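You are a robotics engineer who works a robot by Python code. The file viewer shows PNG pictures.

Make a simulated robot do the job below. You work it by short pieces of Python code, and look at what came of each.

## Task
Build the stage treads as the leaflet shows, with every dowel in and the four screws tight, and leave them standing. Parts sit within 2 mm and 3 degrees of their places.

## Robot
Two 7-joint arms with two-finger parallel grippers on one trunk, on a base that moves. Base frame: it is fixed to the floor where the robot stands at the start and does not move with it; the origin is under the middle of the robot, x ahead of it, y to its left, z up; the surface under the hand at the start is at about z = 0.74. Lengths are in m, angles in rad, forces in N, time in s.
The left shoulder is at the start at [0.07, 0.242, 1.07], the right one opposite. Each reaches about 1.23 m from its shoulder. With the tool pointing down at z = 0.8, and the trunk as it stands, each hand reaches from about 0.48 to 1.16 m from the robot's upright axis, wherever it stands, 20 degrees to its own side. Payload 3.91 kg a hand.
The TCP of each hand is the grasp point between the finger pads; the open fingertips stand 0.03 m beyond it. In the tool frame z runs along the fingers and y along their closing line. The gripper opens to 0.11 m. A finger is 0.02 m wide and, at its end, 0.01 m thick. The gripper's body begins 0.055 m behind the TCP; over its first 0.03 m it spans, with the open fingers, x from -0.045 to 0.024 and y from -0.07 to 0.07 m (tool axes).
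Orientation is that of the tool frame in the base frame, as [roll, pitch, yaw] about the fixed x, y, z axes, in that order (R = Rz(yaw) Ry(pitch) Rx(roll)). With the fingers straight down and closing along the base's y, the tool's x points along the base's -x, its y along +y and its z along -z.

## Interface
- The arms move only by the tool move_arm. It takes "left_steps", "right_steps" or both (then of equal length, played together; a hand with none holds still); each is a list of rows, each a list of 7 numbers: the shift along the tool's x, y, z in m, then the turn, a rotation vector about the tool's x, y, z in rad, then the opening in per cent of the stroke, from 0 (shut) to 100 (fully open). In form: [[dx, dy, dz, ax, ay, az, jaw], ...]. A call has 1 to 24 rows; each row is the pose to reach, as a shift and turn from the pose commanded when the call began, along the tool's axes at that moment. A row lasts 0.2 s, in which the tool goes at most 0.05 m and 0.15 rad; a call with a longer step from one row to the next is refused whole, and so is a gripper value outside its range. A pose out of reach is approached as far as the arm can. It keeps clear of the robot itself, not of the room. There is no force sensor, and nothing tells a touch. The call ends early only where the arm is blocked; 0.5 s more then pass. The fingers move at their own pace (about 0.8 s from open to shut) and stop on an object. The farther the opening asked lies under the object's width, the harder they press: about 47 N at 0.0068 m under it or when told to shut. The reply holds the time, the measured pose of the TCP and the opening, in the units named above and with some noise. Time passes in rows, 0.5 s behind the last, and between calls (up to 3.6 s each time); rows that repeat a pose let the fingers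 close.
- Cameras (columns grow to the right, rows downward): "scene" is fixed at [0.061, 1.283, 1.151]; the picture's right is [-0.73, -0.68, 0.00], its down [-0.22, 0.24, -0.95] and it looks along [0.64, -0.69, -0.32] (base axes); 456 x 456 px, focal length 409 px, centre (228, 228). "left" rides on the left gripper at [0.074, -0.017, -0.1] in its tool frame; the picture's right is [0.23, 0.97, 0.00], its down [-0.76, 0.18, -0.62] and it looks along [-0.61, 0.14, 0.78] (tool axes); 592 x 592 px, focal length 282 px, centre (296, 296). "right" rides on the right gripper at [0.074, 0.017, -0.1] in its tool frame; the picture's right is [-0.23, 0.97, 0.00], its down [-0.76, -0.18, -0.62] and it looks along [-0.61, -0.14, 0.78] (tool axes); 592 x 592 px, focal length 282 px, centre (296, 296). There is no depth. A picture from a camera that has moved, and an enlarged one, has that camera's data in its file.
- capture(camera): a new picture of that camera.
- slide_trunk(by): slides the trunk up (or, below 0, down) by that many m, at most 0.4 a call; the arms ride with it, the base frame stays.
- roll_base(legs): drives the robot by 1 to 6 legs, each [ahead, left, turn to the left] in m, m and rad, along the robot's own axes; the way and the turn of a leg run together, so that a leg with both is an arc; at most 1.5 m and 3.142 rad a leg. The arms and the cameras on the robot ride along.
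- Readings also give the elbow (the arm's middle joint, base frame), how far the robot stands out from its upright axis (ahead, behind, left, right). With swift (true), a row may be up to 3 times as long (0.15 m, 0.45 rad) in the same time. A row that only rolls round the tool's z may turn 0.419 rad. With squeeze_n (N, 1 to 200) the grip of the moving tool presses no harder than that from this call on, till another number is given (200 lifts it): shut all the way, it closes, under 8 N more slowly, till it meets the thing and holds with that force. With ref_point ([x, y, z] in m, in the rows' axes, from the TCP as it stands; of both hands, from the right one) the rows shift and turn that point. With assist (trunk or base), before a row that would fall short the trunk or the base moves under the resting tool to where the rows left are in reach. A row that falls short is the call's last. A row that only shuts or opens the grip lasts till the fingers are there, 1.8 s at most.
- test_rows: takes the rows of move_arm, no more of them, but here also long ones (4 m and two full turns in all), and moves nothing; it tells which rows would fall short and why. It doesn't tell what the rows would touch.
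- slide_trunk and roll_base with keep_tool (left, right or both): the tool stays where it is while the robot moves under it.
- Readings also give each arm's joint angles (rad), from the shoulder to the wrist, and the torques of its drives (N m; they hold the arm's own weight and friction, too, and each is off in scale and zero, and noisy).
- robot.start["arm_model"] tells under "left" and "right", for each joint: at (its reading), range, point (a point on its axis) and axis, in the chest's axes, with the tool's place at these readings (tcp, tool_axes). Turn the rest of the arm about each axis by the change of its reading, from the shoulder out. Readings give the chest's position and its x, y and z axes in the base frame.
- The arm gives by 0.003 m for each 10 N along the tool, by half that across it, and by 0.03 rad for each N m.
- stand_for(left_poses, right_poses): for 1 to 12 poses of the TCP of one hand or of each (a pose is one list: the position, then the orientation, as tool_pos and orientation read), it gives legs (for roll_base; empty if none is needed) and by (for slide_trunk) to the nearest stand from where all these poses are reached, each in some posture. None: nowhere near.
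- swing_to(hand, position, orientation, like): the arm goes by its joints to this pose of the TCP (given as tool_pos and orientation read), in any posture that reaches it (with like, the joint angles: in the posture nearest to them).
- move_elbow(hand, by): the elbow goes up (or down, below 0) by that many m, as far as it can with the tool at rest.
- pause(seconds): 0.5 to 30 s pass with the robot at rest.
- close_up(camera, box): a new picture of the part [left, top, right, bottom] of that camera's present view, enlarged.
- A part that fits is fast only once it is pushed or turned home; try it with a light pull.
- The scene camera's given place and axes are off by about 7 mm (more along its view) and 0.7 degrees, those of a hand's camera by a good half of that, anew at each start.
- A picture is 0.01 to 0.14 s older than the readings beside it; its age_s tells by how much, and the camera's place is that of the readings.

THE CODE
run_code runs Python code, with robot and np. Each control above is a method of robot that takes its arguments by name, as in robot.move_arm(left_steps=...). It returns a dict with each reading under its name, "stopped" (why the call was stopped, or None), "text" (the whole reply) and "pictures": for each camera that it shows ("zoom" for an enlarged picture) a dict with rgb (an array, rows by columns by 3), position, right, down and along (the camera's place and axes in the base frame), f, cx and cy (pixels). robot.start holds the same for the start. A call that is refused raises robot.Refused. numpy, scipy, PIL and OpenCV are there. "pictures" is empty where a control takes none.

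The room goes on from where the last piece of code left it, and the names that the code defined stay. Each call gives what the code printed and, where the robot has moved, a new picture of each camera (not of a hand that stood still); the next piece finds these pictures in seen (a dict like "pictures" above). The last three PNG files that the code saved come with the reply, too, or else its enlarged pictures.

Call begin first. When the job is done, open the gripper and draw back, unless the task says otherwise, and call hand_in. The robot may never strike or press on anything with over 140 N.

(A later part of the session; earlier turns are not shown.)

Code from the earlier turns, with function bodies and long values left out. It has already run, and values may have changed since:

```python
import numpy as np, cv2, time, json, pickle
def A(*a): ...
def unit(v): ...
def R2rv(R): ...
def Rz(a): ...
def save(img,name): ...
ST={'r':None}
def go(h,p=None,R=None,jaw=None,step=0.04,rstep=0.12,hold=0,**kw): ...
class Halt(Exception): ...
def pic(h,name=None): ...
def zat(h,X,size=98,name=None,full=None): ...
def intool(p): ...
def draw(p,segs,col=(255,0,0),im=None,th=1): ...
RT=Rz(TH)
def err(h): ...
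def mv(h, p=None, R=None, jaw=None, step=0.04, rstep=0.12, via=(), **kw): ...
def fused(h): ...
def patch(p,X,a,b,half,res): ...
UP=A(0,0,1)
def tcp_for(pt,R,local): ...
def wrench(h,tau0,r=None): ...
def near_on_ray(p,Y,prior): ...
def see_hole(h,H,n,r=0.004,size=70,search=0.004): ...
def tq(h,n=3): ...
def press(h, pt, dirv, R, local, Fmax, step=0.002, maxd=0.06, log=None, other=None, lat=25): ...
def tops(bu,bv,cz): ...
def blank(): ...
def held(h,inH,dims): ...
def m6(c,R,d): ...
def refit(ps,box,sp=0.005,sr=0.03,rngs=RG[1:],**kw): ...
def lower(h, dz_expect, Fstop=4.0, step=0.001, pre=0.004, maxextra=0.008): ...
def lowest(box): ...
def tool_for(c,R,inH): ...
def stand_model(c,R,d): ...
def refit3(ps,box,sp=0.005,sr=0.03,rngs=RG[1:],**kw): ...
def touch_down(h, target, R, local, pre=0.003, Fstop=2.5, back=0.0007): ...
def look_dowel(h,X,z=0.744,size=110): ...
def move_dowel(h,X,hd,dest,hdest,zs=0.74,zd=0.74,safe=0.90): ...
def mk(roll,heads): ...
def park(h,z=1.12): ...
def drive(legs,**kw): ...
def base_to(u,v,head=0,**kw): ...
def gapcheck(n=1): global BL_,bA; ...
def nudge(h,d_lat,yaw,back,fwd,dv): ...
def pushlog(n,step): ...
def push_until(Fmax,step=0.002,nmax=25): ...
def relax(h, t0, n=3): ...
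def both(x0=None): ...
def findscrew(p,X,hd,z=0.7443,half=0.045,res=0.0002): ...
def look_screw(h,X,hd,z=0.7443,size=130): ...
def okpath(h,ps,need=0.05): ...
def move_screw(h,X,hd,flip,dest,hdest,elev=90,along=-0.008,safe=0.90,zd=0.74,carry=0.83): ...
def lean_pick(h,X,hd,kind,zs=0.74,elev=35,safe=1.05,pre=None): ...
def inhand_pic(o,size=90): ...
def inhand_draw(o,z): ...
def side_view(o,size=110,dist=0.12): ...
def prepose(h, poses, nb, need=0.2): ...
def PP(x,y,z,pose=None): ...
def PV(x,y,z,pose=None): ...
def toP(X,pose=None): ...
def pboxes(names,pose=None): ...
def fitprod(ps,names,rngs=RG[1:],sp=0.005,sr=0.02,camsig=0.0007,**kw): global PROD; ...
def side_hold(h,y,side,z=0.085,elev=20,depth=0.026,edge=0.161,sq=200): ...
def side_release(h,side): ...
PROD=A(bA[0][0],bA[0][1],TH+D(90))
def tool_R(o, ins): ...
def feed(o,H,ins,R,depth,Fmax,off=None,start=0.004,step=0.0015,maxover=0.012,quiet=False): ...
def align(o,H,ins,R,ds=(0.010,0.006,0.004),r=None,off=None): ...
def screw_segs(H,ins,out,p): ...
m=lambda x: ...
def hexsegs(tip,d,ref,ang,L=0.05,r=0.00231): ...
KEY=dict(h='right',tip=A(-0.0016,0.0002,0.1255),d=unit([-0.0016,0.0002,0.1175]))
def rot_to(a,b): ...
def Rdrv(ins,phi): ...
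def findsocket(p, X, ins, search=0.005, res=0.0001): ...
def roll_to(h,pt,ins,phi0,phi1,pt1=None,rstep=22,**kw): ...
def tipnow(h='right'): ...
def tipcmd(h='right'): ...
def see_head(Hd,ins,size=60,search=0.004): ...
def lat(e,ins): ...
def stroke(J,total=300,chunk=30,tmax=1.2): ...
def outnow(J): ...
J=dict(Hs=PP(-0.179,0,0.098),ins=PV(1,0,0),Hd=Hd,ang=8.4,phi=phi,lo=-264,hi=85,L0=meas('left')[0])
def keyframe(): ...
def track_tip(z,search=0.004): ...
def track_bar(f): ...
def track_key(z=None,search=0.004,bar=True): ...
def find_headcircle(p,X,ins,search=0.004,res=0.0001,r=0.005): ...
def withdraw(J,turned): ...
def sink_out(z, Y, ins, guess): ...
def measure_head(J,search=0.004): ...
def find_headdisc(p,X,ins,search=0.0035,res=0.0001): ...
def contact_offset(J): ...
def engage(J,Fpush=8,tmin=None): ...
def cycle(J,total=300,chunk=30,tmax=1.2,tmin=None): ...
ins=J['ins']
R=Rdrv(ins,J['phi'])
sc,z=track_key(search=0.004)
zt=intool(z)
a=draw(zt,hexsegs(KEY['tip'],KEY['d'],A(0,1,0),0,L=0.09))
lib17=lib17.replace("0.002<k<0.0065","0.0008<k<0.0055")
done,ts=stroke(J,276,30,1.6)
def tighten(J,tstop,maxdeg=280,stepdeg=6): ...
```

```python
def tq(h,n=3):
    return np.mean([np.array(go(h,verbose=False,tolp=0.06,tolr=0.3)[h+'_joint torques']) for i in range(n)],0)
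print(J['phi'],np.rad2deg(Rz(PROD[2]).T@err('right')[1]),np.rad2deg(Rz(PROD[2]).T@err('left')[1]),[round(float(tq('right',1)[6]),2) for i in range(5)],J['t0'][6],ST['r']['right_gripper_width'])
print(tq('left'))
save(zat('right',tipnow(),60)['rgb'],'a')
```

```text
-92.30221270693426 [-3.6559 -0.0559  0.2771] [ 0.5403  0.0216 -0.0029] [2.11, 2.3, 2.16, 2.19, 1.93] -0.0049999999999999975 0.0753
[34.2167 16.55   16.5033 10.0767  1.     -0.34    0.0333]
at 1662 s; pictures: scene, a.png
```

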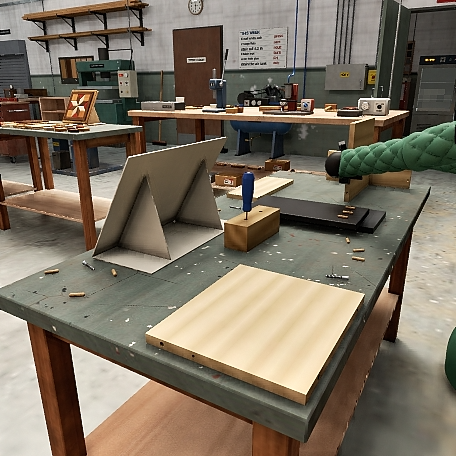

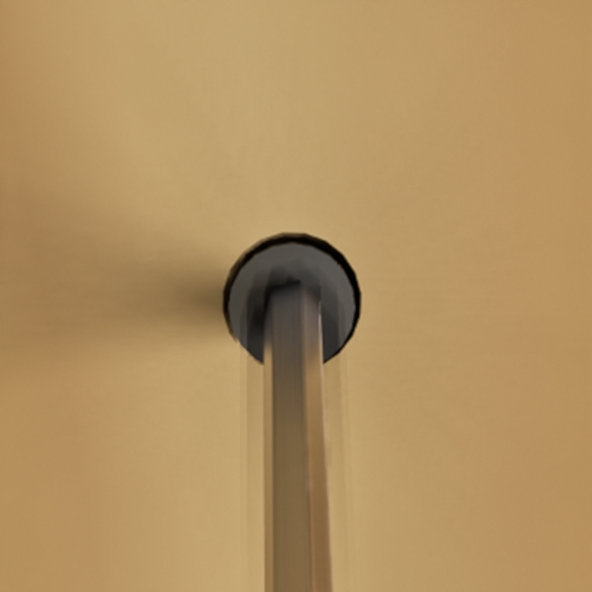

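```python
def rollmeas(): 
    P,Rm=fused('right'); return np.rad2deg(R2rv(Rm@Rdrv(J['ins'],J['phi']).T)@J['ins'])+J['phi']
print(J['phi'],round(rollmeas(),2),round(tq('right',5)[6],2))
for i in range(2):
    roll_to('right',J['ptc'],J['ins'],J['phi'],J['phi']+3,tolp=0.03,tolr=0.3); J['phi']+=3
    print(J['phi'],round(rollmeas(),2),round(tq('right',5)[6],2),np.round(np.rad2deg(Rz(PROD[2]).T@err('left')[1]),2),ST['r']['right_gripper_width'])
    if ST['r']['right_joint torques'][6]>3: break
save(zat('right',tipnow(),60)['rgb'],'a')
```

```text
-92.30221270693426 -95.94 2.1
-89.30221270693426 -93.46 2.27 [ 0.66  0.02 -0.04] 0.0753
-86.30221270693426 -90.61 2.39 [ 0.72 -0.03  0.14] 0.0753
at 1668 s; pictures: scene, right, a.png
```

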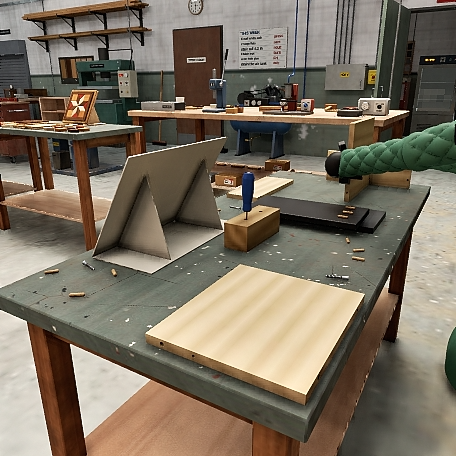

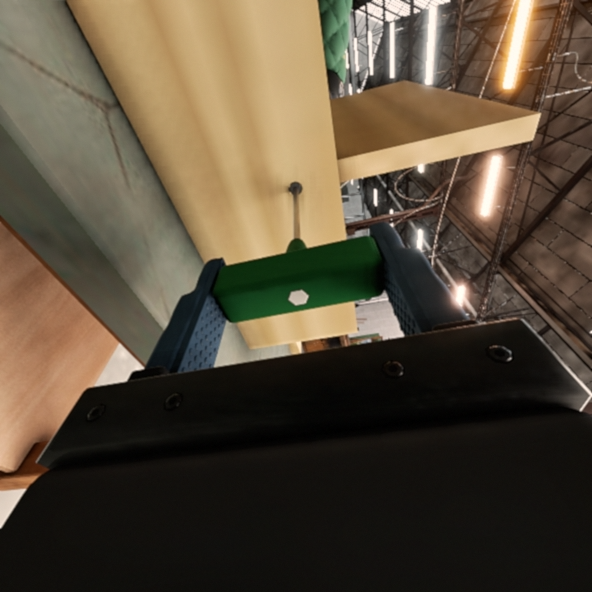

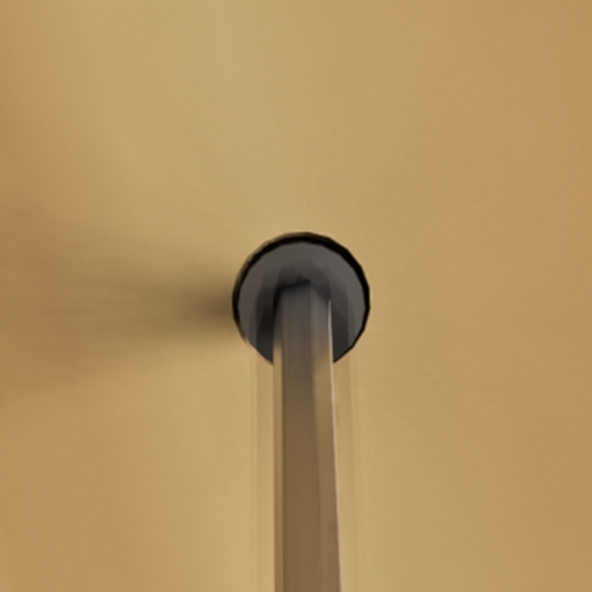

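```python
import glob,os
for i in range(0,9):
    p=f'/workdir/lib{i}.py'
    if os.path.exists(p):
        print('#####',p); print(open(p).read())
blank()
```

```text
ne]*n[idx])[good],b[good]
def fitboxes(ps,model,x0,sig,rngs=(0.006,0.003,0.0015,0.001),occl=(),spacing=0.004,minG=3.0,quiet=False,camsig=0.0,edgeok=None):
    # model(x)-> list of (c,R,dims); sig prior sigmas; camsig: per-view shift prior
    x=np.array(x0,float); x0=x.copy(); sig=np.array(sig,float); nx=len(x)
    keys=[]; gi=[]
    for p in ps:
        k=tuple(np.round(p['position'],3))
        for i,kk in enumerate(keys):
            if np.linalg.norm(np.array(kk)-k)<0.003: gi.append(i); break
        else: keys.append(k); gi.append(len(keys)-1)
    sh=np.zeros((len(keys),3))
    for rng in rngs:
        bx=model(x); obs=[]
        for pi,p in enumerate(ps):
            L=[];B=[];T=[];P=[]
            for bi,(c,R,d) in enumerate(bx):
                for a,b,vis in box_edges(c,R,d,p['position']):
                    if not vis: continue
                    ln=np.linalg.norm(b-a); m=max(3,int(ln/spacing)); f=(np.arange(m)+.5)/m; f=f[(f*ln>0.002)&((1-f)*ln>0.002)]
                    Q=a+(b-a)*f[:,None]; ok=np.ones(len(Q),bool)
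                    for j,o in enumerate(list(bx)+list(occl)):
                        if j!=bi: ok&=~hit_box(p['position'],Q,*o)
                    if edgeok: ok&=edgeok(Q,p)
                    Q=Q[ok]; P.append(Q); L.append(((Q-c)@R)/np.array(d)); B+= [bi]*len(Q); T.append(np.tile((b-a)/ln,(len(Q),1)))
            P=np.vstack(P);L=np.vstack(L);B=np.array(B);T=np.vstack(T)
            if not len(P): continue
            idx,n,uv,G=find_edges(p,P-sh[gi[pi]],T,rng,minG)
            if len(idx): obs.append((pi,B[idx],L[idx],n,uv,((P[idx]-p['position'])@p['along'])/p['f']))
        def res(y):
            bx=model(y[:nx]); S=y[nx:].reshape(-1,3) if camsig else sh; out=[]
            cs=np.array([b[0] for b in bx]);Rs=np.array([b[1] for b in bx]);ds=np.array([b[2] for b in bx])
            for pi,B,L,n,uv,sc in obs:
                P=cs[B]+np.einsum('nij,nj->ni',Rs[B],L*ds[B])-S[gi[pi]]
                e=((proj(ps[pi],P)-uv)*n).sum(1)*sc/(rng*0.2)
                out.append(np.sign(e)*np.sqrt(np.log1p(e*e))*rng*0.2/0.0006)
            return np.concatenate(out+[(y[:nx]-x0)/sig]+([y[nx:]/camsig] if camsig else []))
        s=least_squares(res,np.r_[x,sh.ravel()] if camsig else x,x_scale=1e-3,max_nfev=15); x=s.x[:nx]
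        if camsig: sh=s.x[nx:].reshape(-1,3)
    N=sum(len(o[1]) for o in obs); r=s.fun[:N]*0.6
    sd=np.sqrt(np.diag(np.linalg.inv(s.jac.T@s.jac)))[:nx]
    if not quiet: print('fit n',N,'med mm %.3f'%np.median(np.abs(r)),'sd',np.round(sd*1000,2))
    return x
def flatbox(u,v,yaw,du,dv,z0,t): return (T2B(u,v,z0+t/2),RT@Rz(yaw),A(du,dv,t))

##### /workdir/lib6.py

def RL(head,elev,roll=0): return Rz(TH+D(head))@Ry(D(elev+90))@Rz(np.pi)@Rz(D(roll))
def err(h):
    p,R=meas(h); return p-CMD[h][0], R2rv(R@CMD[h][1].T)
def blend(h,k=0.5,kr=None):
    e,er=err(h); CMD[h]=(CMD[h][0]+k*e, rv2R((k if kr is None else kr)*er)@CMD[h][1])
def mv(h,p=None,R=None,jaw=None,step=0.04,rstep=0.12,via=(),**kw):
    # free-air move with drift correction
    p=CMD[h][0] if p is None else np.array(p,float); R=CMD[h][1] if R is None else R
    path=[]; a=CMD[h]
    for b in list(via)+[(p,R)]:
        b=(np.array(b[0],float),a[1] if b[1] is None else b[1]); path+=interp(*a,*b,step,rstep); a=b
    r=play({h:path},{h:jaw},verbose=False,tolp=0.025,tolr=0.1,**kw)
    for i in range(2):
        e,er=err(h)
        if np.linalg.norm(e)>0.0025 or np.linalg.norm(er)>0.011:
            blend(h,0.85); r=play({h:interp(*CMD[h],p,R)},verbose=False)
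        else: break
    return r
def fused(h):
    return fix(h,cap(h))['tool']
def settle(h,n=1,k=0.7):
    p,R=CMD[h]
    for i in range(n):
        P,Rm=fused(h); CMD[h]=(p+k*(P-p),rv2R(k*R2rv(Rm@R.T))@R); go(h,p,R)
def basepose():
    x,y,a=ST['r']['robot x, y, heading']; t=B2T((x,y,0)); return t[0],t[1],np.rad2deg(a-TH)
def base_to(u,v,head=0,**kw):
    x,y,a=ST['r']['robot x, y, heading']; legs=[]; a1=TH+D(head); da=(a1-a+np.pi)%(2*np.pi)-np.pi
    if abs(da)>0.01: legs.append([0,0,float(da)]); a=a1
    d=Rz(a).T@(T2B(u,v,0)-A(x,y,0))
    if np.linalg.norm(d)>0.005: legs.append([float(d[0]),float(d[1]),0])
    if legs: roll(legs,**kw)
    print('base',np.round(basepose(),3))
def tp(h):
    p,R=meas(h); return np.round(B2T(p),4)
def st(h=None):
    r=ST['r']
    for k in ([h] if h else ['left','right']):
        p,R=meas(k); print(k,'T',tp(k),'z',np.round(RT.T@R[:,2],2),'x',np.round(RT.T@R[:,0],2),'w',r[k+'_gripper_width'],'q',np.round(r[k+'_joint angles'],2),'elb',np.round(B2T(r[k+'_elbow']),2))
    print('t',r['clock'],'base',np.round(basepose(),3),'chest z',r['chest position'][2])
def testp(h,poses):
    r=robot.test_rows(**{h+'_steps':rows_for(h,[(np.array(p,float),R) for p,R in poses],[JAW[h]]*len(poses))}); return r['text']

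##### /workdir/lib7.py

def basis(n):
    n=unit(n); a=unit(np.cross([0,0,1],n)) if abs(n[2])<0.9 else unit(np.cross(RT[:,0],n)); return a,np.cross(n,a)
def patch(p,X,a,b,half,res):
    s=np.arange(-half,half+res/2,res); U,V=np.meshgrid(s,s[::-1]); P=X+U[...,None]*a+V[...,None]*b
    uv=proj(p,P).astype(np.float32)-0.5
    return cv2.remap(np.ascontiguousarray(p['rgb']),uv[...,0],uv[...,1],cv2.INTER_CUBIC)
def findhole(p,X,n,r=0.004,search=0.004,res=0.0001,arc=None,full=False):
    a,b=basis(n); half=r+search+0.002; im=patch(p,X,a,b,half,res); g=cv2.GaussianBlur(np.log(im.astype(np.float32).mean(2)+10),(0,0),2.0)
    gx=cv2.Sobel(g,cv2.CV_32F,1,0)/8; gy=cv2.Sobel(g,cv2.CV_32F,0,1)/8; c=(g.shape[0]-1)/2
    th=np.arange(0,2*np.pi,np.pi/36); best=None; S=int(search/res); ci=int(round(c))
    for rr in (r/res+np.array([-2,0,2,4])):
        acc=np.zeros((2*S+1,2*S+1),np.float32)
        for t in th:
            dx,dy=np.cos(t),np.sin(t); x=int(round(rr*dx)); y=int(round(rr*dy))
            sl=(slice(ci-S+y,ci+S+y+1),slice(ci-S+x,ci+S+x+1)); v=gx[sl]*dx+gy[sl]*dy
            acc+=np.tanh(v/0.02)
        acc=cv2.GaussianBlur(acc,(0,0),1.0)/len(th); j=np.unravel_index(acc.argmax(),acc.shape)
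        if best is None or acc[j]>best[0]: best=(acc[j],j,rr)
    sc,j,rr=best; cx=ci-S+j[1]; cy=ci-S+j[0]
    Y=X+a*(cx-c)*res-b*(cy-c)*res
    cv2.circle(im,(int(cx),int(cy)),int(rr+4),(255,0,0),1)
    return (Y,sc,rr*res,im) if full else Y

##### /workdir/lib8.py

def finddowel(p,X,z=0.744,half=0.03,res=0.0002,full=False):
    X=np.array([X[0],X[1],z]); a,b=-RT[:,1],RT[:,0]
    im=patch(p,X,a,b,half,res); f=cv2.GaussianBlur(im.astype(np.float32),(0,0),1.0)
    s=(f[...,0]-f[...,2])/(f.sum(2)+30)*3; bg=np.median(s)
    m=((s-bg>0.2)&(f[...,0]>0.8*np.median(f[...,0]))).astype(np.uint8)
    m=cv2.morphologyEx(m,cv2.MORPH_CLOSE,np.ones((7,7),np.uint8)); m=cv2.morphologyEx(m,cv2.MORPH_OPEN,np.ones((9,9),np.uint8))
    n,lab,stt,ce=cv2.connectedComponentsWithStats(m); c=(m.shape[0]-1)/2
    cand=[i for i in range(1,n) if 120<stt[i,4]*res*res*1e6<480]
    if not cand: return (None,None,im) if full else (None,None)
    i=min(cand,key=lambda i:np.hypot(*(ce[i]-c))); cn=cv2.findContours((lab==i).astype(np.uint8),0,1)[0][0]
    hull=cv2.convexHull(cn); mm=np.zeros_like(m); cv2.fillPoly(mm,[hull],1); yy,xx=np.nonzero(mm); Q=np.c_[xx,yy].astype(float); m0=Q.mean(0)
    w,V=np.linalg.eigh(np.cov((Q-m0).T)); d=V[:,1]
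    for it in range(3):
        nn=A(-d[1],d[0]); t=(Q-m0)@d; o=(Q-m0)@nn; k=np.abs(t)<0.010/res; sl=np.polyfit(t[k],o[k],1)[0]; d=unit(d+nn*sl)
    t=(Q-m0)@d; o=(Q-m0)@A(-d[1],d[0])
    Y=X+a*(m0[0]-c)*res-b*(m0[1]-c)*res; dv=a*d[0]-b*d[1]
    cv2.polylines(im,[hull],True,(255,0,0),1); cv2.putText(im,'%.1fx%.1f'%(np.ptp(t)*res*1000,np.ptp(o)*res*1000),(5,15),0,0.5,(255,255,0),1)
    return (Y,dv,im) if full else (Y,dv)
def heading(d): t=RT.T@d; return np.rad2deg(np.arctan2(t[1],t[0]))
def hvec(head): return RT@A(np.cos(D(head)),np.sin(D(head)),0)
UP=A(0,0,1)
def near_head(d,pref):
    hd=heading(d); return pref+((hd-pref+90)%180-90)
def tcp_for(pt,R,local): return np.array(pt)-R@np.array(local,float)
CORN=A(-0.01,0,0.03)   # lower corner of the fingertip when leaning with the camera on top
at 1668 s; pictures: none, as the robot has not moved
```

View /workdir/lib0.py

```text
     1	
     2	import numpy as np, cv2, time, json, pickle
     3	from scipy.spatial.transform import Rotation as Rot
     4	from PIL import Image, ImageDraw
     5	np.set_printoptions(precision=4, suppress=True, linewidth=150)
     6	def A(*a): return np.array(a,dtype=float)
     7	def unit(v): v=np.array(v,float); return v/np.linalg.norm(v)
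     8	def rpy2R(o): return Rot.from_euler('xyz',o).as_matrix()
     9	def R2rpy(R): return Rot.from_matrix(R).as_euler('xyz')
    10	def rv2R(v): return Rot.from_rotvec(v).as_matrix()
    11	def R2rv(R): return Rot.from_matrix(R).as_rotvec()
    12	def Rz(a): return rv2R([0,0,a])
    13	def Ry(a): return rv2R([0,a,0])
    14	def Rx(a): return rv2R([a,0,0])
    15	D=np.deg2rad
    16	RD=np.array([[-1.,0,0],[0,1,0],[0,0,-1]])
    17	def ray(p,u,v):
    18	    d=np.array(p['along'])+np.array(p['right'])*(u-p['cx'])/p['f']+np.array(p['down'])*(v-p['cy'])/p['f']
    19	    return d/np.linalg.norm(d)
    20	def onz(p,u,v,z=0.74):
    21	    d=ray(p,u,v); o=np.array(p['position']); return o+d*(z-o[2])/d[2]
    22	def onplane(p,u,v,p0,n):
    23	    d=ray(p,u,v); o=np.array(p['position']); return o+d*np.dot(np.array(p0)-o,n)/np.dot(d,n)
    24	def proj(p,X):
    25	    X=np.array(X,float)-np.array(p['position'])
    26	    z=X@np.array(p['along'])
    27	    return np.stack([p['cx']+p['f']*(X@np.array(p['right']))/z, p['cy']+p['f']*(X@np.array(p['down']))/z],-1)
    28	def tri(obs):
    29	    M=np.zeros((3,3)); b=np.zeros(3)
    30	    for p,u,v in obs:
    31	        d=ray(p,u,v); P=np.eye(3)-np.outer(d,d); M+=P; b+=P@np.array(p['position'])
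    32	    X=np.linalg.solve(M,b)
    33	    return X,[np.round(proj(p,X)-A(u,v),1) for p,u,v in obs]
    34	def save(img,name):
    35	    Image.fromarray(np.ascontiguousarray(img).astype(np.uint8)).save(name if name.endswith('.png') else name+'.png')
    36	def ortho(p,x0,x1,y0,y1,z=0.74,res=0.001,grid=0.05):
    37	    # picture: up = +x, left = +y
    38	    xs=np.arange(x1,x0,-res); ys=np.arange(y1,y0,-res)
    39	    X,Y=np.meshgrid(xs,ys,indexing='ij')
    40	    P=np.stack([X,Y,np.full_like(X,z)],-1)
    41	    uv=proj(p,P).astype(np.float32)
    42	    bad=((P-np.array(p['position']))@np.array(p['along']))<=0
    43	    uv[bad]=-100
    44	    im=cv2.remap(np.ascontiguousarray(p['rgb']),uv[...,0]-0.5,uv[...,1]-0.5,cv2.INTER_CUBIC)
    45	    if grid:
    46	        for x in np.arange(np.ceil(x0/grid)*grid,x1,grid):
    47	            r=int(round((x1-x)/res)); cv2.line(im,(0,r),(8,r),(255,0,0),1); cv2.putText(im,('%.3f'%x).rstrip('0'),(10,r+4),0,0.35,(255,255,0),1)
    48	            for y in np.arange(np.ceil(y0/grid)*grid,y1,grid):
    49	                c=int(round((y1-y)/res)); cv2.circle(im,(c,r),1,(255,0,0),-1)
    50	        for y in np.arange(np.ceil(y0/grid)*grid,y1,grid):
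    51	            c=int(round((y1-y)/res)); cv2.line(im,(c,0),(c,8),(255,0,0),1); cv2.putText(im,('%.3f'%y).rstrip('0'),(c-12,20),0,0.35,(255,255,0),1)
    52	    return im
    53	
```

```python
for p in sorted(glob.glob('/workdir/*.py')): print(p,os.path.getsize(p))
blank()
```

```text
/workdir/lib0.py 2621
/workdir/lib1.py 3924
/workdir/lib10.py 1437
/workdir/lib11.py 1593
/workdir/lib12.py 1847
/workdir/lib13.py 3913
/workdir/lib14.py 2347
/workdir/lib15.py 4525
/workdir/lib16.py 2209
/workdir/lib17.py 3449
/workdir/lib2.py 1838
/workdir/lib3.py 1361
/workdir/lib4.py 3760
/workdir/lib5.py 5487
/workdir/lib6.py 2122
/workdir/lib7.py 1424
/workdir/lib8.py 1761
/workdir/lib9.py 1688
at 1668 s; pictures: none, as the robot has not moved
```

```python
def cat(ids,name): open(name,'w').write(''.join(f'##### lib{i}\n'+open(f'/workdir/lib{i}.py').read() for i in ids))
cat([1,2,3,4],'/workdir/catA.txt'); cat([5,9,10,11,12],'/workdir/catB.txt'); cat([13,14,15],'/workdir/catC.txt'); cat([16,17],'/workdir/catD.txt')
import types
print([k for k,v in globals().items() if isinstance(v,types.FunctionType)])
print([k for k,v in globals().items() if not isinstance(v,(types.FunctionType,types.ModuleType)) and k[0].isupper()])
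blank()
```

```text
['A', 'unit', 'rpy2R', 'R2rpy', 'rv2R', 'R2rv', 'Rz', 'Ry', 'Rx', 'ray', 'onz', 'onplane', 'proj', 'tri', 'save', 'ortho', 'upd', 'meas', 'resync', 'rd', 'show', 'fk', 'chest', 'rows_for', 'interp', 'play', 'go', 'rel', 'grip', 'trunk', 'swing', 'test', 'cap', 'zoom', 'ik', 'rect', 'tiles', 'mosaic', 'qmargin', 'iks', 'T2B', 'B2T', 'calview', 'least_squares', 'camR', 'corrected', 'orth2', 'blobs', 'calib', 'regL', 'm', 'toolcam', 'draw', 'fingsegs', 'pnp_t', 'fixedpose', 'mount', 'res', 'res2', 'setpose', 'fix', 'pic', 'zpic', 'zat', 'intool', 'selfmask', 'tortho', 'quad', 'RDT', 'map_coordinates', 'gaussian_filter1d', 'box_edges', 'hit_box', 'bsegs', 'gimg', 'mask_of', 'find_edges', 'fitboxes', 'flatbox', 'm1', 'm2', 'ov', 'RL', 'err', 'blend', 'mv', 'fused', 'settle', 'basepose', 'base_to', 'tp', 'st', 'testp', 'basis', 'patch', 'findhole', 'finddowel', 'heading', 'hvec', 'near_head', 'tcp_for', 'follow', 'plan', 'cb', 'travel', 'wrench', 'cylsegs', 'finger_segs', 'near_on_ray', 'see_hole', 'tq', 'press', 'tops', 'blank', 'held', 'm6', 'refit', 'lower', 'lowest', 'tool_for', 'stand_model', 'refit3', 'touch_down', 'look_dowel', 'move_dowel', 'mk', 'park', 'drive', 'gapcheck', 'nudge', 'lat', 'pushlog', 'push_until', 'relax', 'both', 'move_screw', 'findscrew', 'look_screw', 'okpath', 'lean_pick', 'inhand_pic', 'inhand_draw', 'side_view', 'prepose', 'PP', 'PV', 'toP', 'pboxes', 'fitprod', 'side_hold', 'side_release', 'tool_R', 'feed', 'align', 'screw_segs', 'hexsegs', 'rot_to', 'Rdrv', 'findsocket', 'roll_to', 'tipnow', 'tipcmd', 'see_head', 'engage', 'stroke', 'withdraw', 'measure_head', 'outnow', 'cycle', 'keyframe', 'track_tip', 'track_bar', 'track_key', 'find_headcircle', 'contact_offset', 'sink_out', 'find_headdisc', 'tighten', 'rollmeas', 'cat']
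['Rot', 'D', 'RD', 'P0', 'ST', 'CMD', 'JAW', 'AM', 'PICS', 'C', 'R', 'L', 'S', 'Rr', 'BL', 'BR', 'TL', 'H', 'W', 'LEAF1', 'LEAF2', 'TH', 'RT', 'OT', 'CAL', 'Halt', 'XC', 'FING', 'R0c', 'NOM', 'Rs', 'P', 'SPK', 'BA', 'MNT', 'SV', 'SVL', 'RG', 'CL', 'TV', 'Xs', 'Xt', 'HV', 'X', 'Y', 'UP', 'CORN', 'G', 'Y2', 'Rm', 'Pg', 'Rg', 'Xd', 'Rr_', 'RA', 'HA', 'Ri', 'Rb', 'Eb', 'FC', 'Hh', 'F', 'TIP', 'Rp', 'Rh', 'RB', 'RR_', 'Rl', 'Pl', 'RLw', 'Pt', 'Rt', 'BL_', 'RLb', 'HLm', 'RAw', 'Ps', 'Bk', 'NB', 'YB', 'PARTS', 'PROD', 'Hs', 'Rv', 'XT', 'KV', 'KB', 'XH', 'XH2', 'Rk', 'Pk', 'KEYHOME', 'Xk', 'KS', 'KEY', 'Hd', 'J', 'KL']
at 1668 s; pictures: none, as the robot has not moved
```

View /workdir/catA.txt

```text
     1	##### lib1
     2	
     3	ST={'r':None}
     4	CMD={}
     5	JAW={'left':100.,'right':100.}
     6	def upd(r):
     7	    if 'left_tool_pos' in r: ST['r']=r
     8	    return r
     9	def meas(h,r=None):
    10	    r=r or ST['r']; return np.array(r[h+'_tool_pos'],float), rpy2R(r[h+'_orientation'])
    11	def resync(h=None):
    12	    for k in ([h] if h else ['left','right']): CMD[k]=meas(k)
    13	def rd(t=0.5):
    14	    return upd(robot.pause(seconds=t))
    15	def show(h=None):
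    16	    r=ST['r']
    17	    for k in ([h] if h else ['left','right']):
    18	        print(k,'pos',np.array(r[k+'_tool_pos']),'rpy',np.round(np.rad2deg(r[k+'_orientation']),1),'w',r[k+'_gripper_width'],'q',np.round(r[k+'_joint angles'],2),'elb',np.round(r[k+'_elbow'],2))
    19	    print('t',r['clock'],'base',r['robot x, y, heading'],'chest',r['chest position'],'stopped',r['stopped'])
    20	AM=robot.start['arm_model']
    21	def fk(h,q,allp=False):
    22	    m=AM[h]; R=np.eye(3); t=np.zeros(3); pts=[]; axs=[]
    23	    for i in range(7):
    24	        a=unit(m['axis'][i]); p=np.array(m['point'][i])
    25	        pts.append(R@p+t); axs.append(R@a)
    26	        Ri=rv2R(a*(q[i]-m['at'][i]))
    27	        t=R@(p-Ri@p)+t; R=R@Ri
    28	    P=R@np.array(m['tcp'])+t; RR=R@np.array(m['tool_axes']).T
    29	    if allp: return P,RR,np.array(pts),np.array(axs)
    30	    return P,RR
    31	def chest(r=None):
    32	    r=r or ST['r']; C=np.array(r['chest axes']).T; U,_,V=np.linalg.svd(C); return np.array(r['chest position']),U@V
    33	def rows_for(h,poses,jaws):
    34	    p0,R0=CMD[h]; rows=[]
    35	    for (p,R),j in zip(poses,jaws):
    36	        rows.append([float(x) for x in np.r_[R0.T@(p-p0),R2rv(R0.T@R),j]])
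    37	    return rows
    38	def interp(p0,R0,p1,R1,step=0.04,rstep=0.12,nmin=1):
    39	    rv=R2rv(R0.T@R1); n=int(max(nmin,np.ceil(np.linalg.norm(p1-p0)/step-1e-9),np.ceil(np.linalg.norm(rv)/rstep-1e-9)))
    40	    return [(p0+(p1-p0)*i/n,R0@rv2R(rv*i/n)) for i in range(1,n+1)]
    41	def play(paths,jaws=None,verbose=True,**kw):
    42	    # paths: {hand:[(p,R),...]}
    43	    n=max(len(v) for v in paths.values())
    44	    paths={h:list(v)+[v[-1]]*(n-len(v)) for h,v in paths.items()}
    45	    jw={}
    46	    for h in paths:
    47	        j=(jaws or {}).get(h); j=JAW[h] if j is None else j
    48	        jw[h]=list(j) if np.ndim(j) else [j]*n
    49	    for i in range(0,n,24):
    50	        args={h+'_steps':rows_for(h,paths[h][i:i+24],jw[h][i:i+24]) for h in paths}
    51	        r=upd(robot.move_arm(**args,**kw))
    52	        for h in paths:
    53	            CMD[h]=paths[h][min(i+24,n)-1]; JAW[h]=jw[h][min(i+24,n)-1]
    54	        if r['stopped']:
    55	            print('STOPPED:',r['stopped'])
    56	            for h in paths: resync(h)
    57	            return r
    58	    for h in paths:
    59	        p,R=meas(h); e=p-CMD[h][0]; er=R2rv(R@CMD[h][1].T)
    60	        if verbose and (np.linalg.norm(e)>0.003 or np.linalg.norm(er)>0.02): print('off',h,e,er)
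    61	    return r
    62	def go(h,p=None,R=None,jaw=None,step=0.04,rstep=0.12,hold=0,**kw):
    63	    p0,R0=CMD[h]; p=p0 if p is None else np.array(p,float); R=R0 if R is None else R
    64	    path=interp(p0,R0,p,R,step,rstep)+[(p,R)]*hold
    65	    return play({h:path},{h:jaw},**kw)
    66	def rel(h,d,**kw): return go(h,CMD[h][0]+np.array(d,float),**kw)
    67	def grip(h,jaw,**kw):
    68	    r=go(h,jaw=jaw,**kw); return r[h+'_gripper_width']
    69	def trunk(by,**kw):
    70	    r=upd(robot.slide_trunk(by=by,**kw)); resync(); return r
    71	def roll(legs,**kw):
    72	    r=upd(robot.roll_base(legs=legs,**kw)); resync()
    73	    if r['stopped']: print('STOPPED',r['stopped'])
    74	    return r
    75	def swing(h,p,R,like=None):
    76	    kw={} if like is None else {'like':[float(x) for x in like]}
    77	    r=upd(robot.swing_to(hand=h,position=[float(x) for x in p],orientation=[float(x) for x in R2rpy(R)],**kw))
    78	    if r['stopped']: print('STOPPED',r['stopped']); resync(h)
    79	    else: CMD[h]=(np.array(p,float),R)
    80	    return r
    81	def test(h,p,R):
    82	    r=robot.test_rows(**{h+'_steps':rows_for(h,[(np.array(p,float),R)],[JAW[h]])}); return r['text']
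    83	PICS={}
    84	def cap(c,name=None):
    85	    r=robot.capture(camera=c); p=r['pictures'][c]
    86	    if name: PICS[name]=p
    87	    return p
    88	def zoom(c,box,name=None):
    89	    r=robot.close_up(camera=c,box=[int(b) for b in box]); p=r['pictures']['zoom']
    90	    if name: PICS[name]=p
    91	    return p
    92	##### lib2
    93	
    94	def ik(h,p,R,q0,c=None,C=None,iters=100,margin=0.03,center=0.0):
    95	    if c is None: c,C=chest()
    96	    pt=C.T@(np.array(p)-c); Rt=C.T@R; q=np.array(q0,float); rg=np.array(AM[h]['range']); mid=rg.mean(1); half=(rg[:,1]-rg[:,0])/2
    97	    for i in range(iters):
    98	        P,RR,pts,axs=fk(h,q,True)
    99	        e=np.r_[pt-P,0.3*R2rv(Rt@RR.T)]
   100	        if np.linalg.norm(e)<2e-4 and (center==0 or i>iters*0.6): break
   101	        J=np.vstack([np.cross(axs,P-pts).T,0.3*axs.T])
   102	        W=np.ones(7)
   103	        for _ in range(3):
   104	            Jw=J*W; Ji=Jw.T@np.linalg.inv(Jw@Jw.T+1e-4*np.eye(6)); dq=W*(Ji@e)
   105	            bad=((q>=rg[:,1]-margin-1e-6)&(dq>0))|((q<=rg[:,0]+margin+1e-6)&(dq<0))
   106	            if not bad.any(): break
   107	            W[bad]=0
   108	        if center and i<iters*0.6:
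   109	            g=-((q-mid)/half)**5; g[6]*=0.3
   110	            Jp=np.linalg.pinv(J); dq+=center*(np.eye(7)-Jp@J)@g
   111	        m=np.abs(dq).max()
   112	        if m>0.3: dq*=0.3/m
   113	        q=np.clip(q+dq,rg[:,0]+margin,rg[:,1]-margin)
   114	    return q,np.linalg.norm(e)
   115	def qmargin(h,q):
   116	    rg=np.array(AM[h]['range']); return np.minimum(q-rg[:,0],rg[:,1]-q)
   117	def iks(h,p,R,n=20,c=None,C=None,seed=0,show=True):
   118	    if c is None: c,C=chest()
   119	    rs=np.random.RandomState(seed); rg=np.array(AM[h]['range']); out=[]
   120	    for i in range(n):
   121	        q0=rg[:,0]+rs.rand(7)*(rg[:,1]-rg[:,0]); q0[0]=rs.uniform(0,1.8); q0[1]=rs.uniform(0,1.3)
   122	        q,e=ik(h,p,R,q0,c,C,iters=80,center=0.5)
   123	        if e<1e-3 and not any(np.abs(q-o[1]).max()<0.5 for o in out):
   124	            pts=fk(h,q,True)[2]; out.append((qmargin(h,q).min(),q,c+C@pts[3]))
   125	    out.sort(key=lambda o:-o[0])
   126	    if show:
   127	        for m,q,el in out[:6]: print('  m %.2f'%m,np.round(q,2),'elb',np.round(el,2))
   128	    return out
   129	TH=D(11.86); RT=Rz(TH); OT=A(0.26,0.911,0.)
   130	def T2B(u,v,z): return OT+RT@A(u,v,z)
   131	def B2T(p): return RT.T@(np.array(p)-OT)
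   132	##### lib3
   133	
   134	class Halt(Exception): pass
   135	def play(paths,jaws=None,verbose=True,strict=True,tolp=0.012,tolr=0.06,**kw):
   136	    n=max(len(v) for v in paths.values())
   137	    paths={h:list(v)+[v[-1]]*(n-len(v)) for h,v in paths.items()}
   138	    jw={}
   139	    for h in paths:
   140	        j=(jaws or {}).get(h); j=JAW[h] if j is None else j
   141	        jw[h]=list(j) if np.ndim(j) else [j]*n
   142	    for i in range(0,n,24):
   143	        args={h+'_steps':rows_for(h,paths[h][i:i+24],jw[h][i:i+24]) for h in paths}
   144	        r=upd(robot.move_arm(**args,**kw))
   145	        for h in paths:
   146	            CMD[h]=paths[h][min(i+24,n)-1]; JAW[h]=jw[h][min(i+24,n)-1]
   147	        extra=[l for l in r['text'].split('\n') if not l.startswith(('clock','left_','right_','trunk travel','robot x','stands out','chest ','left joints allow','right joints allow'))]
   148	        if extra and verbose: print('NOTE:',extra)
   149	        short=any('short' in l for l in extra)
   150	        if r['stopped'] or short:
   151	            print('STOPPED:',r['stopped'])
   152	            for h in paths: resync(h)
   153	            if strict: raise Halt(str(r['stopped']))
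   154	            return r
   155	    for h in paths:
   156	        p,R=meas(h); e=p-CMD[h][0]; er=R2rv(R@CMD[h][1].T)
   157	        if verbose and (np.linalg.norm(e)>0.004 or np.linalg.norm(er)>0.02): print('off',h,e,er)
   158	        if strict and (np.linalg.norm(e)>tolp or np.linalg.norm(er)>tolr): raise Halt('far off')
   159	    return r
   160	##### lib4
   161	
   162	def camR(p): 
   163	    M=np.array([p['right'],p['down'],p['along']]).T; U,_,V=np.linalg.svd(M); return U@V
   164	def setpose(p,pos,R):
   165	    q=dict(p); q['position']=np.array(pos); q['right'],q['down'],q['along']=R[:,0],R[:,1],R[:,2]; return q
   166	def fix(h,p):
   167	    if h=='scene': return p
   168	    Rc=camR(p)@NOM[h][1].T; Pm,Rm=meas(h)
   169	    e=R2rv(Rm@Rc.T)
   170	    Rt=rv2R(e*0.25)@Rc; Pc=np.array(p['position'])-Rt@NOM[h][0]
   171	    Pt=0.4*Pc+0.6*Pm
   172	    if np.linalg.norm(Pc-Pm)>0.006 or np.linalg.norm(e)>0.015: Pt,Rt=Pc,Rc
   173	    q=setpose(p,Pt+Rt@MNT[h][0],Rt@MNT[h][1]); q['tool']=(Pt,Rt); q['hand']=h
   174	    return q
   175	def pic(h,name=None):
   176	    p=fix(h,cap(h))
   177	    if name: PICS[name]=p
   178	    return p
   179	def zpic(h,box,name=None):
   180	    p=fix(h,zoom(h,box))
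   181	    if name: PICS[name]=p
   182	    return p
   183	def zat(h,X,size=98,name=None,full=None):
   184	    f=full or pic(h); c=proj(f,X); n=456 if h=='scene' else 592
   185	    x=int(np.clip(c[0]-size/2,0,n-size)); y=int(np.clip(c[1]-size/2,0,n-size))
   186	    return zpic(h,[x,y,x+size,y+size],name)
   187	def intool(p):
   188	    h=p['hand']; return setpose(p,*MNT[h])
   189	def draw(p,segs,col=(255,0,0),im=None,th=1):
   190	    im=np.ascontiguousarray(p['rgb']).copy() if im is None else im
   191	    for a,b in segs:
   192	        a=np.array(a,float); b=np.array(b,float)
   193	        da=(a-p['position'])@p['along']; db=(b-p['position'])@p['along']
   194	        if max(da,db)<0.01: continue
   195	        if da<0.01: a=a+(b-a)*(0.01-da)/(db-da)
   196	        if db<0.01: b=b+(a-b)*(0.01-db)/(da-db)
   197	        u=np.clip((proj(p,a)-0.5)*16,-1e7,1e7).astype(int); v=np.clip((proj(p,b)-0.5)*16,-1e7,1e7).astype(int)
   198	        cv2.line(im,tuple(map(int,u)),tuple(map(int,v)),col,th,cv2.LINE_AA,4)
   199	    return im
   200	def selfmask(h,p):
   201	    # True where the picture is not covered by the own open gripper
   202	    H,W=p['rgb'].shape[:2]; k=282.2/p['f']
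   203	    u=(np.arange(W)+.5-p['cx'])*k+296; v=(np.arange(H)+.5-p['cy'])*k+296
   204	    m=np.ones((592,592),np.uint8)
   205	    poly=np.array([(0,592),(0,350),(20,305),(62,300),(125,236),(145,232),(168,208),(194,210),(194,255),(150,328),(410,362),(385,290),(402,256),(424,260),(458,298),(520,378),(592,460),(592,592)])
   206	    if h=='right': poly=np.c_[592-poly[:,0],poly[:,1]]
   207	    cv2.fillPoly(m,[poly.astype(np.int32)],0)
   208	    return m[np.clip(v.astype(int),0,591)][:,np.clip(u.astype(int),0,591)]>0
   209	def tortho(ps,u0,u1,v0,v1,z=0.74,res=0.001,grid=0.05):
   210	    # table-frame top view: up=+u, left=+v
   211	    us=u1-res*(np.arange(int(round((u1-u0)/res)))+.5); vs=v1-res*(np.arange(int(round((v1-v0)/res)))+.5)
   212	    U,V=np.meshgrid(us,vs,indexing='ij'); P=np.stack([U,V,np.full_like(U,z)],-1)@RT.T+OT
   213	    out=np.zeros(U.shape+(3,),np.uint8); best=np.zeros(U.shape)
   214	    for p in ps:
   215	        uv=proj(p,P).astype(np.float32); H,W=p['rgb'].shape[:2]; d=P-p['position']; dist=np.linalg.norm(d,axis=-1)
   216	        m=(uv[...,0]>1)&(uv[...,0]<W-1)&(uv[...,1]>1)&(uv[...,1]<H-1)&((d@p['along'])>0)
   217	        if 'hand' in p: m&=cv2.remap(selfmask(p['hand'],p).astype(np.uint8),uv[...,0],uv[...,1],cv2.INTER_NEAREST)>0
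   218	        sc=m*(np.abs(d[...,2])/dist)**4*p['f']/dist
   219	        src=np.ascontiguousarray(p['rgb'])
   220	        im=cv2.remap(src,uv[...,0]-.5,uv[...,1]-.5,cv2.INTER_CUBIC); k=sc>best; out[k]=im[k]; best[k]=sc[k]
   221	    if grid:
   222	        for u in np.arange(np.ceil(u0/grid)*grid,u1,grid):
   223	            r=int((u1-u)/res); cv2.putText(out,'%g'%round(u,3),(2,r+4),0,0.38,(255,255,0),1)
   224	            for v in np.arange(np.ceil(v0/grid)*grid,v1,grid): cv2.circle(out,(int((v1-v)/res),r),1,(255,0,0),-1)
   225	        for v in np.arange(np.ceil(v0/grid)*grid,v1,grid): cv2.putText(out,'%g'%round(v,3),(int((v1-v)/res)-14,12),0,0.38,(255,255,0),1)
   226	    return out
   227	def quad(h):
   228	    return [zpic(h,b) for b in ([0,0,200,200],[196,0,396,200],[392,0,592,200],[0,180,200,380],[196,180,396,380],[392,180,592,380])]
   229	def RDT(yaw=0): return Rz(TH+D(yaw))@RD
   230	
```

View /workdir/catB.txt

```text
     1	##### lib5
     2	
     3	from scipy.optimize import least_squares
     4	from scipy.ndimage import map_coordinates, gaussian_filter1d
     5	def box_edges(c,R,dims,cam=None):
     6	    hd=np.array(dims)/2; out=[]
     7	    lc=None if cam is None else R.T@(np.array(cam)-c)
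     8	    for ax in range(3):
     9	        a,b=(ax+1)%3,(ax+2)%3
    10	        for sa in(-1,1):
    11	            for sb in(-1,1):
    12	                p=np.zeros(3); p[a]=sa*hd[a]; p[b]=sb*hd[b]; q=p.copy(); p[ax]=-hd[ax]; q[ax]=hd[ax]
    13	                vis=True if lc is None else (sa*lc[a]>hd[a] or sb*lc[b]>hd[b])
    14	                out.append((c+R@p,c+R@q,vis))
    15	    return out
    16	def hit_box(cam,P,c,R,dims,eps=0.0015):
    17	    o=R.T@(cam-c); d=(P-cam)@R; hd=np.array(dims)/2-eps*0.3
    18	    with np.errstate(divide='ignore',invalid='ignore'):
    19	        t1=(-hd-o)/d; t2=(hd-o)/d
    20	    tn=np.minimum(t1,t2).max(-1); tf=np.maximum(t1,t2).min(-1)
    21	    return (tn<tf)&(tn<1-eps/np.linalg.norm(d,axis=-1))&(tf>0)
    22	def bsegs(boxes,p,n=40):
    23	    out=[]
    24	    for i,(c,R,d) in enumerate(boxes):
    25	        for a,b,vis in box_edges(c,R,d,p['position']):
    26	            if not vis: continue
    27	            P=a+(b-a)*np.linspace(0,1,n+1)[:,None]; M=(P[1:]+P[:-1])/2; ok=np.ones(n,bool)
    28	            for j,bx in enumerate(boxes):
    29	                if j!=i: ok&=~hit_box(p['position'],M,*bx)
    30	            out+=[(P[k],P[k+1]) for k in range(n) if ok[k]]
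    31	    return out
    32	def gimg(p):
    33	    if '_g' not in p: p['_g']=cv2.GaussianBlur(np.sqrt(p['rgb'].astype(np.float32)+4)*16,(0,0),0.8)
    34	    return p['_g']
    35	def mask_of(p):
    36	    if '_m' not in p: p['_m']=selfmask(p['hand'],p) if 'hand' in p else np.ones(p['rgb'].shape[:2],bool)
    37	    return p['_m']
    38	def find_edges(p,P,T,rng,minG=3.0):
    39	    # P points, T tangents (3D); rng search range in m. returns idx, normals, found pixel
    40	    dep=(P-p['position'])@p['along']; ok=dep>0.02
    41	    uv=proj(p,P); t=proj(p,P+T*1e-4)-uv; t/=np.linalg.norm(t,axis=1)[:,None]+1e-12; n=np.c_[-t[:,1],t[:,0]]
    42	    H,W=p['rgb'].shape[:2]; k=np.maximum(rng*p['f']/np.maximum(dep,0.02),2.0)
    43	    ok&=(uv[:,0]>k+3)&(uv[:,0]<W-k-3)&(uv[:,1]>k+3)&(uv[:,1]<H-k-3)
    44	    idx=np.where(ok)[0]
    45	    if len(idx): idx=idx[mask_of(p)[uv[idx,1].astype(int),uv[idx,0].astype(int)]]
    46	    if not len(idx): return idx,n[idx],uv[idx],np.zeros(0)
    47	    K=int(np.ceil(k[idx].max()))+2; s=np.arange(-K,K+.01,0.5); g=gimg(p); prof=0
    48	    for o in(-2,0,2):
    49	        Q=uv[idx,None,:]+s[None,:,None]*n[idx,None,:]+o*t[idx,None,:]-0.5
    50	        prof=prof+cv2.remap(g,Q[...,0].astype(np.float32),Q[...,1].astype(np.float32),cv2.INTER_LINEAR,borderMode=cv2.BORDER_REPLICATE)/3
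    51	    G=np.linalg.norm(np.gradient(prof,0.5,axis=1),axis=2)/1.732
    52	    Gw=G*(np.abs(s)[None]<=k[idx,None])*(1-0.4*(s[None]/k[idx,None])**2)
    53	    j=np.clip(Gw.argmax(1),1,len(s)-2); r=np.arange(len(idx)); a,b,c=G[r,j-1],G[r,j],G[r,j+1]
    54	    good=(b>=a)&(b>=c)&(b>minG); off=s[j]+0.5*np.clip(0.5*(a-c)/(a-2*b+c-1e-9),-1,1)
    55	    return idx[good],n[idx][good],(uv[idx]+off[:,None]*n[idx])[good],b[good]
    56	def fitboxes(ps,model,x0,sig,rngs=(0.006,0.003,0.0015,0.001),occl=(),spacing=0.004,minG=3.0,quiet=False,camsig=0.0,edgeok=None):
    57	    # model(x)-> list of (c,R,dims); sig prior sigmas; camsig: per-view shift prior
    58	    x=np.array(x0,float); x0=x.copy(); sig=np.array(sig,float); nx=len(x)
    59	    keys=[]; gi=[]
    60	    for p in ps:
    61	        k=tuple(np.round(p['position'],3))
    62	        for i,kk in enumerate(keys):
    63	            if np.linalg.norm(np.array(kk)-k)<0.003: gi.append(i); break
    64	        else: keys.append(k); gi.append(len(keys)-1)
    65	    sh=np.zeros((len(keys),3))
    66	    for rng in rngs:
    67	        bx=model(x); obs=[]
    68	        for pi,p in enumerate(ps):
    69	            L=[];B=[];T=[];P=[]
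    70	            for bi,(c,R,d) in enumerate(bx):
    71	                for a,b,vis in box_edges(c,R,d,p['position']):
    72	                    if not vis: continue
    73	                    ln=np.linalg.norm(b-a); m=max(3,int(ln/spacing)); f=(np.arange(m)+.5)/m; f=f[(f*ln>0.002)&((1-f)*ln>0.002)]
    74	                    Q=a+(b-a)*f[:,None]; ok=np.ones(len(Q),bool)
    75	                    for j,o in enumerate(list(bx)+list(occl)):
    76	                        if j!=bi: ok&=~hit_box(p['position'],Q,*o)
    77	                    if edgeok: ok&=edgeok(Q,p)
    78	                    Q=Q[ok]; P.append(Q); L.append(((Q-c)@R)/np.array(d)); B+= [bi]*len(Q); T.append(np.tile((b-a)/ln,(len(Q),1)))
    79	            P=np.vstack(P);L=np.vstack(L);B=np.array(B);T=np.vstack(T)
    80	            if not len(P): continue
    81	            idx,n,uv,G=find_edges(p,P-sh[gi[pi]],T,rng,minG)
    82	            if len(idx): obs.append((pi,B[idx],L[idx],n,uv,((P[idx]-p['position'])@p['along'])/p['f']))
    83	        def res(y):
    84	            bx=model(y[:nx]); S=y[nx:].reshape(-1,3) if camsig else sh; out=[]
    85	            cs=np.array([b[0] for b in bx]);Rs=np.array([b[1] for b in bx]);ds=np.array([b[2] for b in bx])
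    86	            for pi,B,L,n,uv,sc in obs:
    87	                P=cs[B]+np.einsum('nij,nj->ni',Rs[B],L*ds[B])-S[gi[pi]]
    88	                e=((proj(ps[pi],P)-uv)*n).sum(1)*sc/(rng*0.2)
    89	                out.append(np.sign(e)*np.sqrt(np.log1p(e*e))*rng*0.2/0.0006)
    90	            return np.concatenate(out+[(y[:nx]-x0)/sig]+([y[nx:]/camsig] if camsig else []))
    91	        s=least_squares(res,np.r_[x,sh.ravel()] if camsig else x,x_scale=1e-3,max_nfev=15); x=s.x[:nx]
    92	        if camsig: sh=s.x[nx:].reshape(-1,3)
    93	    N=sum(len(o[1]) for o in obs); r=s.fun[:N]*0.6
    94	    sd=np.sqrt(np.diag(np.linalg.inv(s.jac.T@s.jac)))[:nx]
    95	    if not quiet: print('fit n',N,'med mm %.3f'%np.median(np.abs(r)),'sd',np.round(sd*1000,2))
    96	    return x
    97	def flatbox(u,v,yaw,du,dv,z0,t): return (T2B(u,v,z0+t/2),RT@Rz(yaw),A(du,dv,t))
    98	##### lib9
    99	
   100	def follow(h,q,poses,c=None,C=None):
   101	    if c is None: c,C=chest()
   102	    m=qmargin(h,q).min(); P,Rr=fk(h,q); a=(c+C@P,C@Rr); qs=[]; low=9
   103	    for b in poses:
   104	        for p,R in interp(*a,np.array(b[0],float),b[1],0.08,0.25):
   105	            q,e=ik(h,p,R,q,c,C,iters=12,center=0.15)
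   106	            if e>3e-3: return -1,qs,low
   107	            m=min(m,qmargin(h,q).min())
   108	        a=(np.array(b[0],float),b[1]); qs.append(q); el=B2T(c+C@fk(h,q,True)[2][3])
   109	        if el[0]>-0.1 and -1.6<el[1]<0.1: low=min(low,el[2])
   110	    return m,qs,low
   111	def plan(h,poses,c=None,C=None,n=16,show=True):
   112	    out=[]
   113	    for m,q,el in iks(h,*poses[0],n=n,c=c,C=C,show=False):
   114	        mm,qs,low=follow(h,q,poses[1:],c,C); out.append((min(mm,m),q,qs,low))
   115	    out.sort(key=lambda o:-o[0])
   116	    if show:
   117	        for m,q,qs,low in out[:3]: print('  m %.2f'%m,np.round(q,2),'->',np.round(qs[-1],2) if qs else '', 'low %.2f'%low)
   118	    return out
   119	def cb(u,v,z,head=0): return dict(c=T2B(u,v,z)+hvec(head)*0.01,C=RT@Rz(D(head)))
   120	def travel(h,poses,need=0.15,force=False):
   121	    # go to poses[0] (free air, safe height) in a posture from which the others can be followed
   122	    q=np.array(ST['r'][h+'_joint angles']); m,qs,low=follow(h,np.clip(q,np.array(AM[h]['range'])[:,0]+.04,np.array(AM[h]['range'])[:,1]-.04),poses)
   123	    t=testp(h,poses)
   124	    if not force and 'every row' in t and qs and len(qs)==len(poses) and min(qmargin(h,x).min() for x in qs)>need:
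   125	        mv(h,*poses[0]); return 'line'
   126	    o=plan(h,poses,show=False)
   127	    if not o or o[0][0]<0.05: raise Halt('no posture: '+t)
   128	    swing(h,*poses[0],like=o[0][1]); mv(h,*poses[0]); print('swung, margin %.2f'%o[0][0], testp(h,poses[1:]) if len(poses)>1 else '')
   129	    return 'swing'
   130	##### lib10
   131	
   132	def findscrew(p,X,hd,z=0.7443,half=0.045,res=0.0002):
   133	    X=np.array([X[0],X[1],z]); a,b=-RT[:,1],RT[:,0]
   134	    im=patch(p,X,a,b,half,res); f=cv2.GaussianBlur(np.log(im.astype(np.float32).mean(2)+15),(0,0),1.0)
   135	    g=np.hypot(cv2.Sobel(f,cv2.CV_32F,1,0),cv2.Sobel(f,cv2.CV_32F,0,1))/8
   136	    m=(g>0.045).astype(np.uint8); m=cv2.morphologyEx(m,cv2.MORPH_CLOSE,cv2.getStructuringElement(cv2.MORPH_ELLIPSE,(17,17))); m=cv2.morphologyEx(m,cv2.MORPH_OPEN,cv2.getStructuringElement(cv2.MORPH_ELLIPSE,(9,9)))
   137	    n,lab,stt,ce=cv2.connectedComponentsWithStats(m); c=(m.shape[0]-1)/2
   138	    cand=[i for i in range(1,n) if 200<stt[i,4]*res*res*1e6<650]
   139	    if not cand: save(np.hstack([im,np.dstack([m*255]*3)]),'noscrew'); raise Halt('no screw')
   140	    i=min(cand,key=lambda i:np.hypot(*(ce[i]-c))); yy,xx=np.nonzero(lab==i); Q=np.c_[xx,yy].astype(float); m0=Q.mean(0)
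   141	    w,V=np.linalg.eigh(np.cov((Q-m0).T)); d=V[:,1]
   142	    if (a*d[0]-b*d[1])@hvec(hd)<0: d=-d
   143	    t=(Q-m0)@d; mid=m0+d*(t.max()+t.min())/2
   144	    Y=X+a*(mid[0]-c)*res-b*(mid[1]-c)*res; dv=a*d[0]-b*d[1]
   145	    cv2.drawContours(im,cv2.findContours((lab==i).astype(np.uint8),0,1)[0],-1,(255,0,0),1); cv2.circle(im,tuple(int(x) for x in mid+d*0.025/res),4,(0,255,0),-1)
   146	    cv2.putText(im,'%.1f'%(np.ptp(t)*res*1000),(5,15),0,0.5,(255,255,0),1)
   147	    return Y,dv,cv2.resize(im,(300,300),interpolation=cv2.INTER_AREA)
   148	def look_screw(h,X,hd,z=0.7443,size=130):
   149	    return findscrew(zat(h,X,size),X,hd,z)
   150	##### lib11
   151	
   152	YB=0.1616
   153	PARTS={'A':((0,0,0.141),(0.322,0.018,0.282)),'B':((0,YB,0.141),(0.322,0.018,0.282)),'L':((-0.170,-0.0044,0.066),(0.018,0.350,0.132)),'R':((0.170,-0.0044,0.066),(0.018,0.350,0.132))}
   154	def PP(x,y,z,pose=None): pose=PROD if pose is None else pose; return A(pose[0],pose[1],0.74)+Rz(pose[2])@A(x,y,z)
   155	def PV(x,y,z,pose=None): pose=PROD if pose is None else pose; return Rz(pose[2])@A(x,y,z)
   156	def toP(X,pose=None): pose=PROD if pose is None else pose; return Rz(pose[2]).T@(np.array(X)-A(pose[0],pose[1],0.74))
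   157	def pboxes(names,pose=None): pose=PROD if pose is None else pose; return [(PP(*PARTS[n][0],pose),Rz(pose[2]),A(*PARTS[n][1])) for n in names]
   158	def fitprod(ps,names,rngs=RG[1:],sp=0.005,sr=0.02,camsig=0.0007,**kw):
   159	    global PROD
   160	    x=fitboxes(ps,lambda x:pboxes(names,x),PROD,[sp,sp,sr],rngs=rngs,camsig=camsig,quiet=True,**kw)
   161	    print('  prod moved',np.round((RT.T@np.r_[(x-PROD)[:2],0])[:2]*1000,1),round(np.rad2deg(x[2]-PROD[2]),2),'at',np.round(B2T((x[0],x[1],0))[:2],4),round(np.rad2deg(x[2]-TH),2)); PROD=x; return x
   162	def side_hold(h,y,side,z=0.085,elev=20,depth=0.026,edge=0.161,sq=200):
   163	    d=PV(-side,0,0); hd=heading(d); R=RL(hd,elev); P=PP(side*(edge-depth),y,z)
   164	    mv(h,P-d*0.11+UP*0.08,R,jaw=45); mv(h,P-d*0.085+UP*0.01,R); settle(h); go(h,P-d*0.02,R,step=0.02); settle(h); go(h,P,R,step=0.01)
   165	    w=grip(h,0,squeeze_n=8,hold=4); w=grip(h,0,squeeze_n=sq,hold=2); print('  hold',w,np.round(RT.T@err(h)[0]*1000,1))
   166	def side_release(h,side):
   167	    grip(h,45,hold=2); rel(h,PV(side,0,0)*0.085+UP*0.02,step=0.02,verbose=False); mv(h,CMD[h][0]+UP*0.1+PV(side,0,0)*0.02)
   168	##### lib12
   169	
   170	def findsocket(p,X,ins,search=0.005,res=0.0001):
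   171	    # returns centre on the plane through X, vertex angle (deg, about +ins from `up`), score, picture
   172	    up=unit(UP-ins*ins[2]); b=up; a=np.cross(ins,up)    # a = right when looking along ins
   173	    half=search+0.006; im=patch(p,X,a,b,half,res); g=cv2.GaussianBlur(np.log(im.astype(np.float32).mean(2)+12),(0,0),1.5)
   174	    gx=cv2.Sobel(g,cv2.CV_32F,1,0)/8; gy=cv2.Sobel(g,cv2.CV_32F,0,1)/8; c=(g.shape[0]-1)/2; ci=int(round(c)); S=int(search/res); best=None
   175	    for ang in np.arange(0,60,3.0):
   176	        acc=np.zeros((2*S+1,2*S+1),np.float32); n=0
   177	        for k in range(6):
   178	            t=D(ang+30+60*k); nx,ny=np.sin(t),-np.cos(t); G=np.tanh((gx*nx+gy*ny)/0.08)
   179	            for s in np.linspace(-0.95,0.95,7):
   180	                x=int(round((2.05*nx-s*ny)*1e-3/res)); y=int(round((2.05*ny+s*nx)*1e-3/res))
   181	                acc+=G[ci-S+y:ci+S+y+1,ci-S+x:ci+S+x+1]; n+=1
   182	        acc=cv2.GaussianBlur(acc,(0,0),1.0)/n; j=np.unravel_index(acc.argmax(),acc.shape)
   183	        if best is None: allsc=[]
   184	        allsc.append(acc[j])
   185	        if best is None or acc[j]>best[0]: best=(acc[j],j,ang)
   186	    sc,j,ang=best; w=np.maximum(np.array(allsc)-sc+0.05,0); an=D(np.arange(0,60,3.0)*6); ang=np.rad2deg(np.arctan2((w*np.sin(an)).sum(),(w*np.cos(an)).sum()))/6%60
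   187	    cx=ci-S+j[1]; cy=ci-S+j[0]; Y=X+a*(cx-c)*res-b*(cy-c)*res
   188	    pts=np.array([(cx+27*np.sin(D(ang+60*k)),cy-27*np.cos(D(ang+60*k))) for k in range(6)]); cv2.polylines(im,[pts.astype(np.int32)],True,(255,0,0),1)
   189	    return Y,ang,float(sc),im
   190	def roll_to(h,pt,ins,phi0,phi1,pt1=None,rstep=22,**kw):
   191	    n=max(1,int(np.ceil(abs(phi1-phi0)/rstep))); pt1=pt if pt1 is None else pt1; path=[]
   192	    for i in range(1,n+1):
   193	        R=Rdrv(ins,phi0+(phi1-phi0)*i/n); path.append((tcp_for(pt+(pt1-pt)*i/n,R,KEY['tip']),R))
   194	    return play({h:path},verbose=False,**kw)
   195	
```

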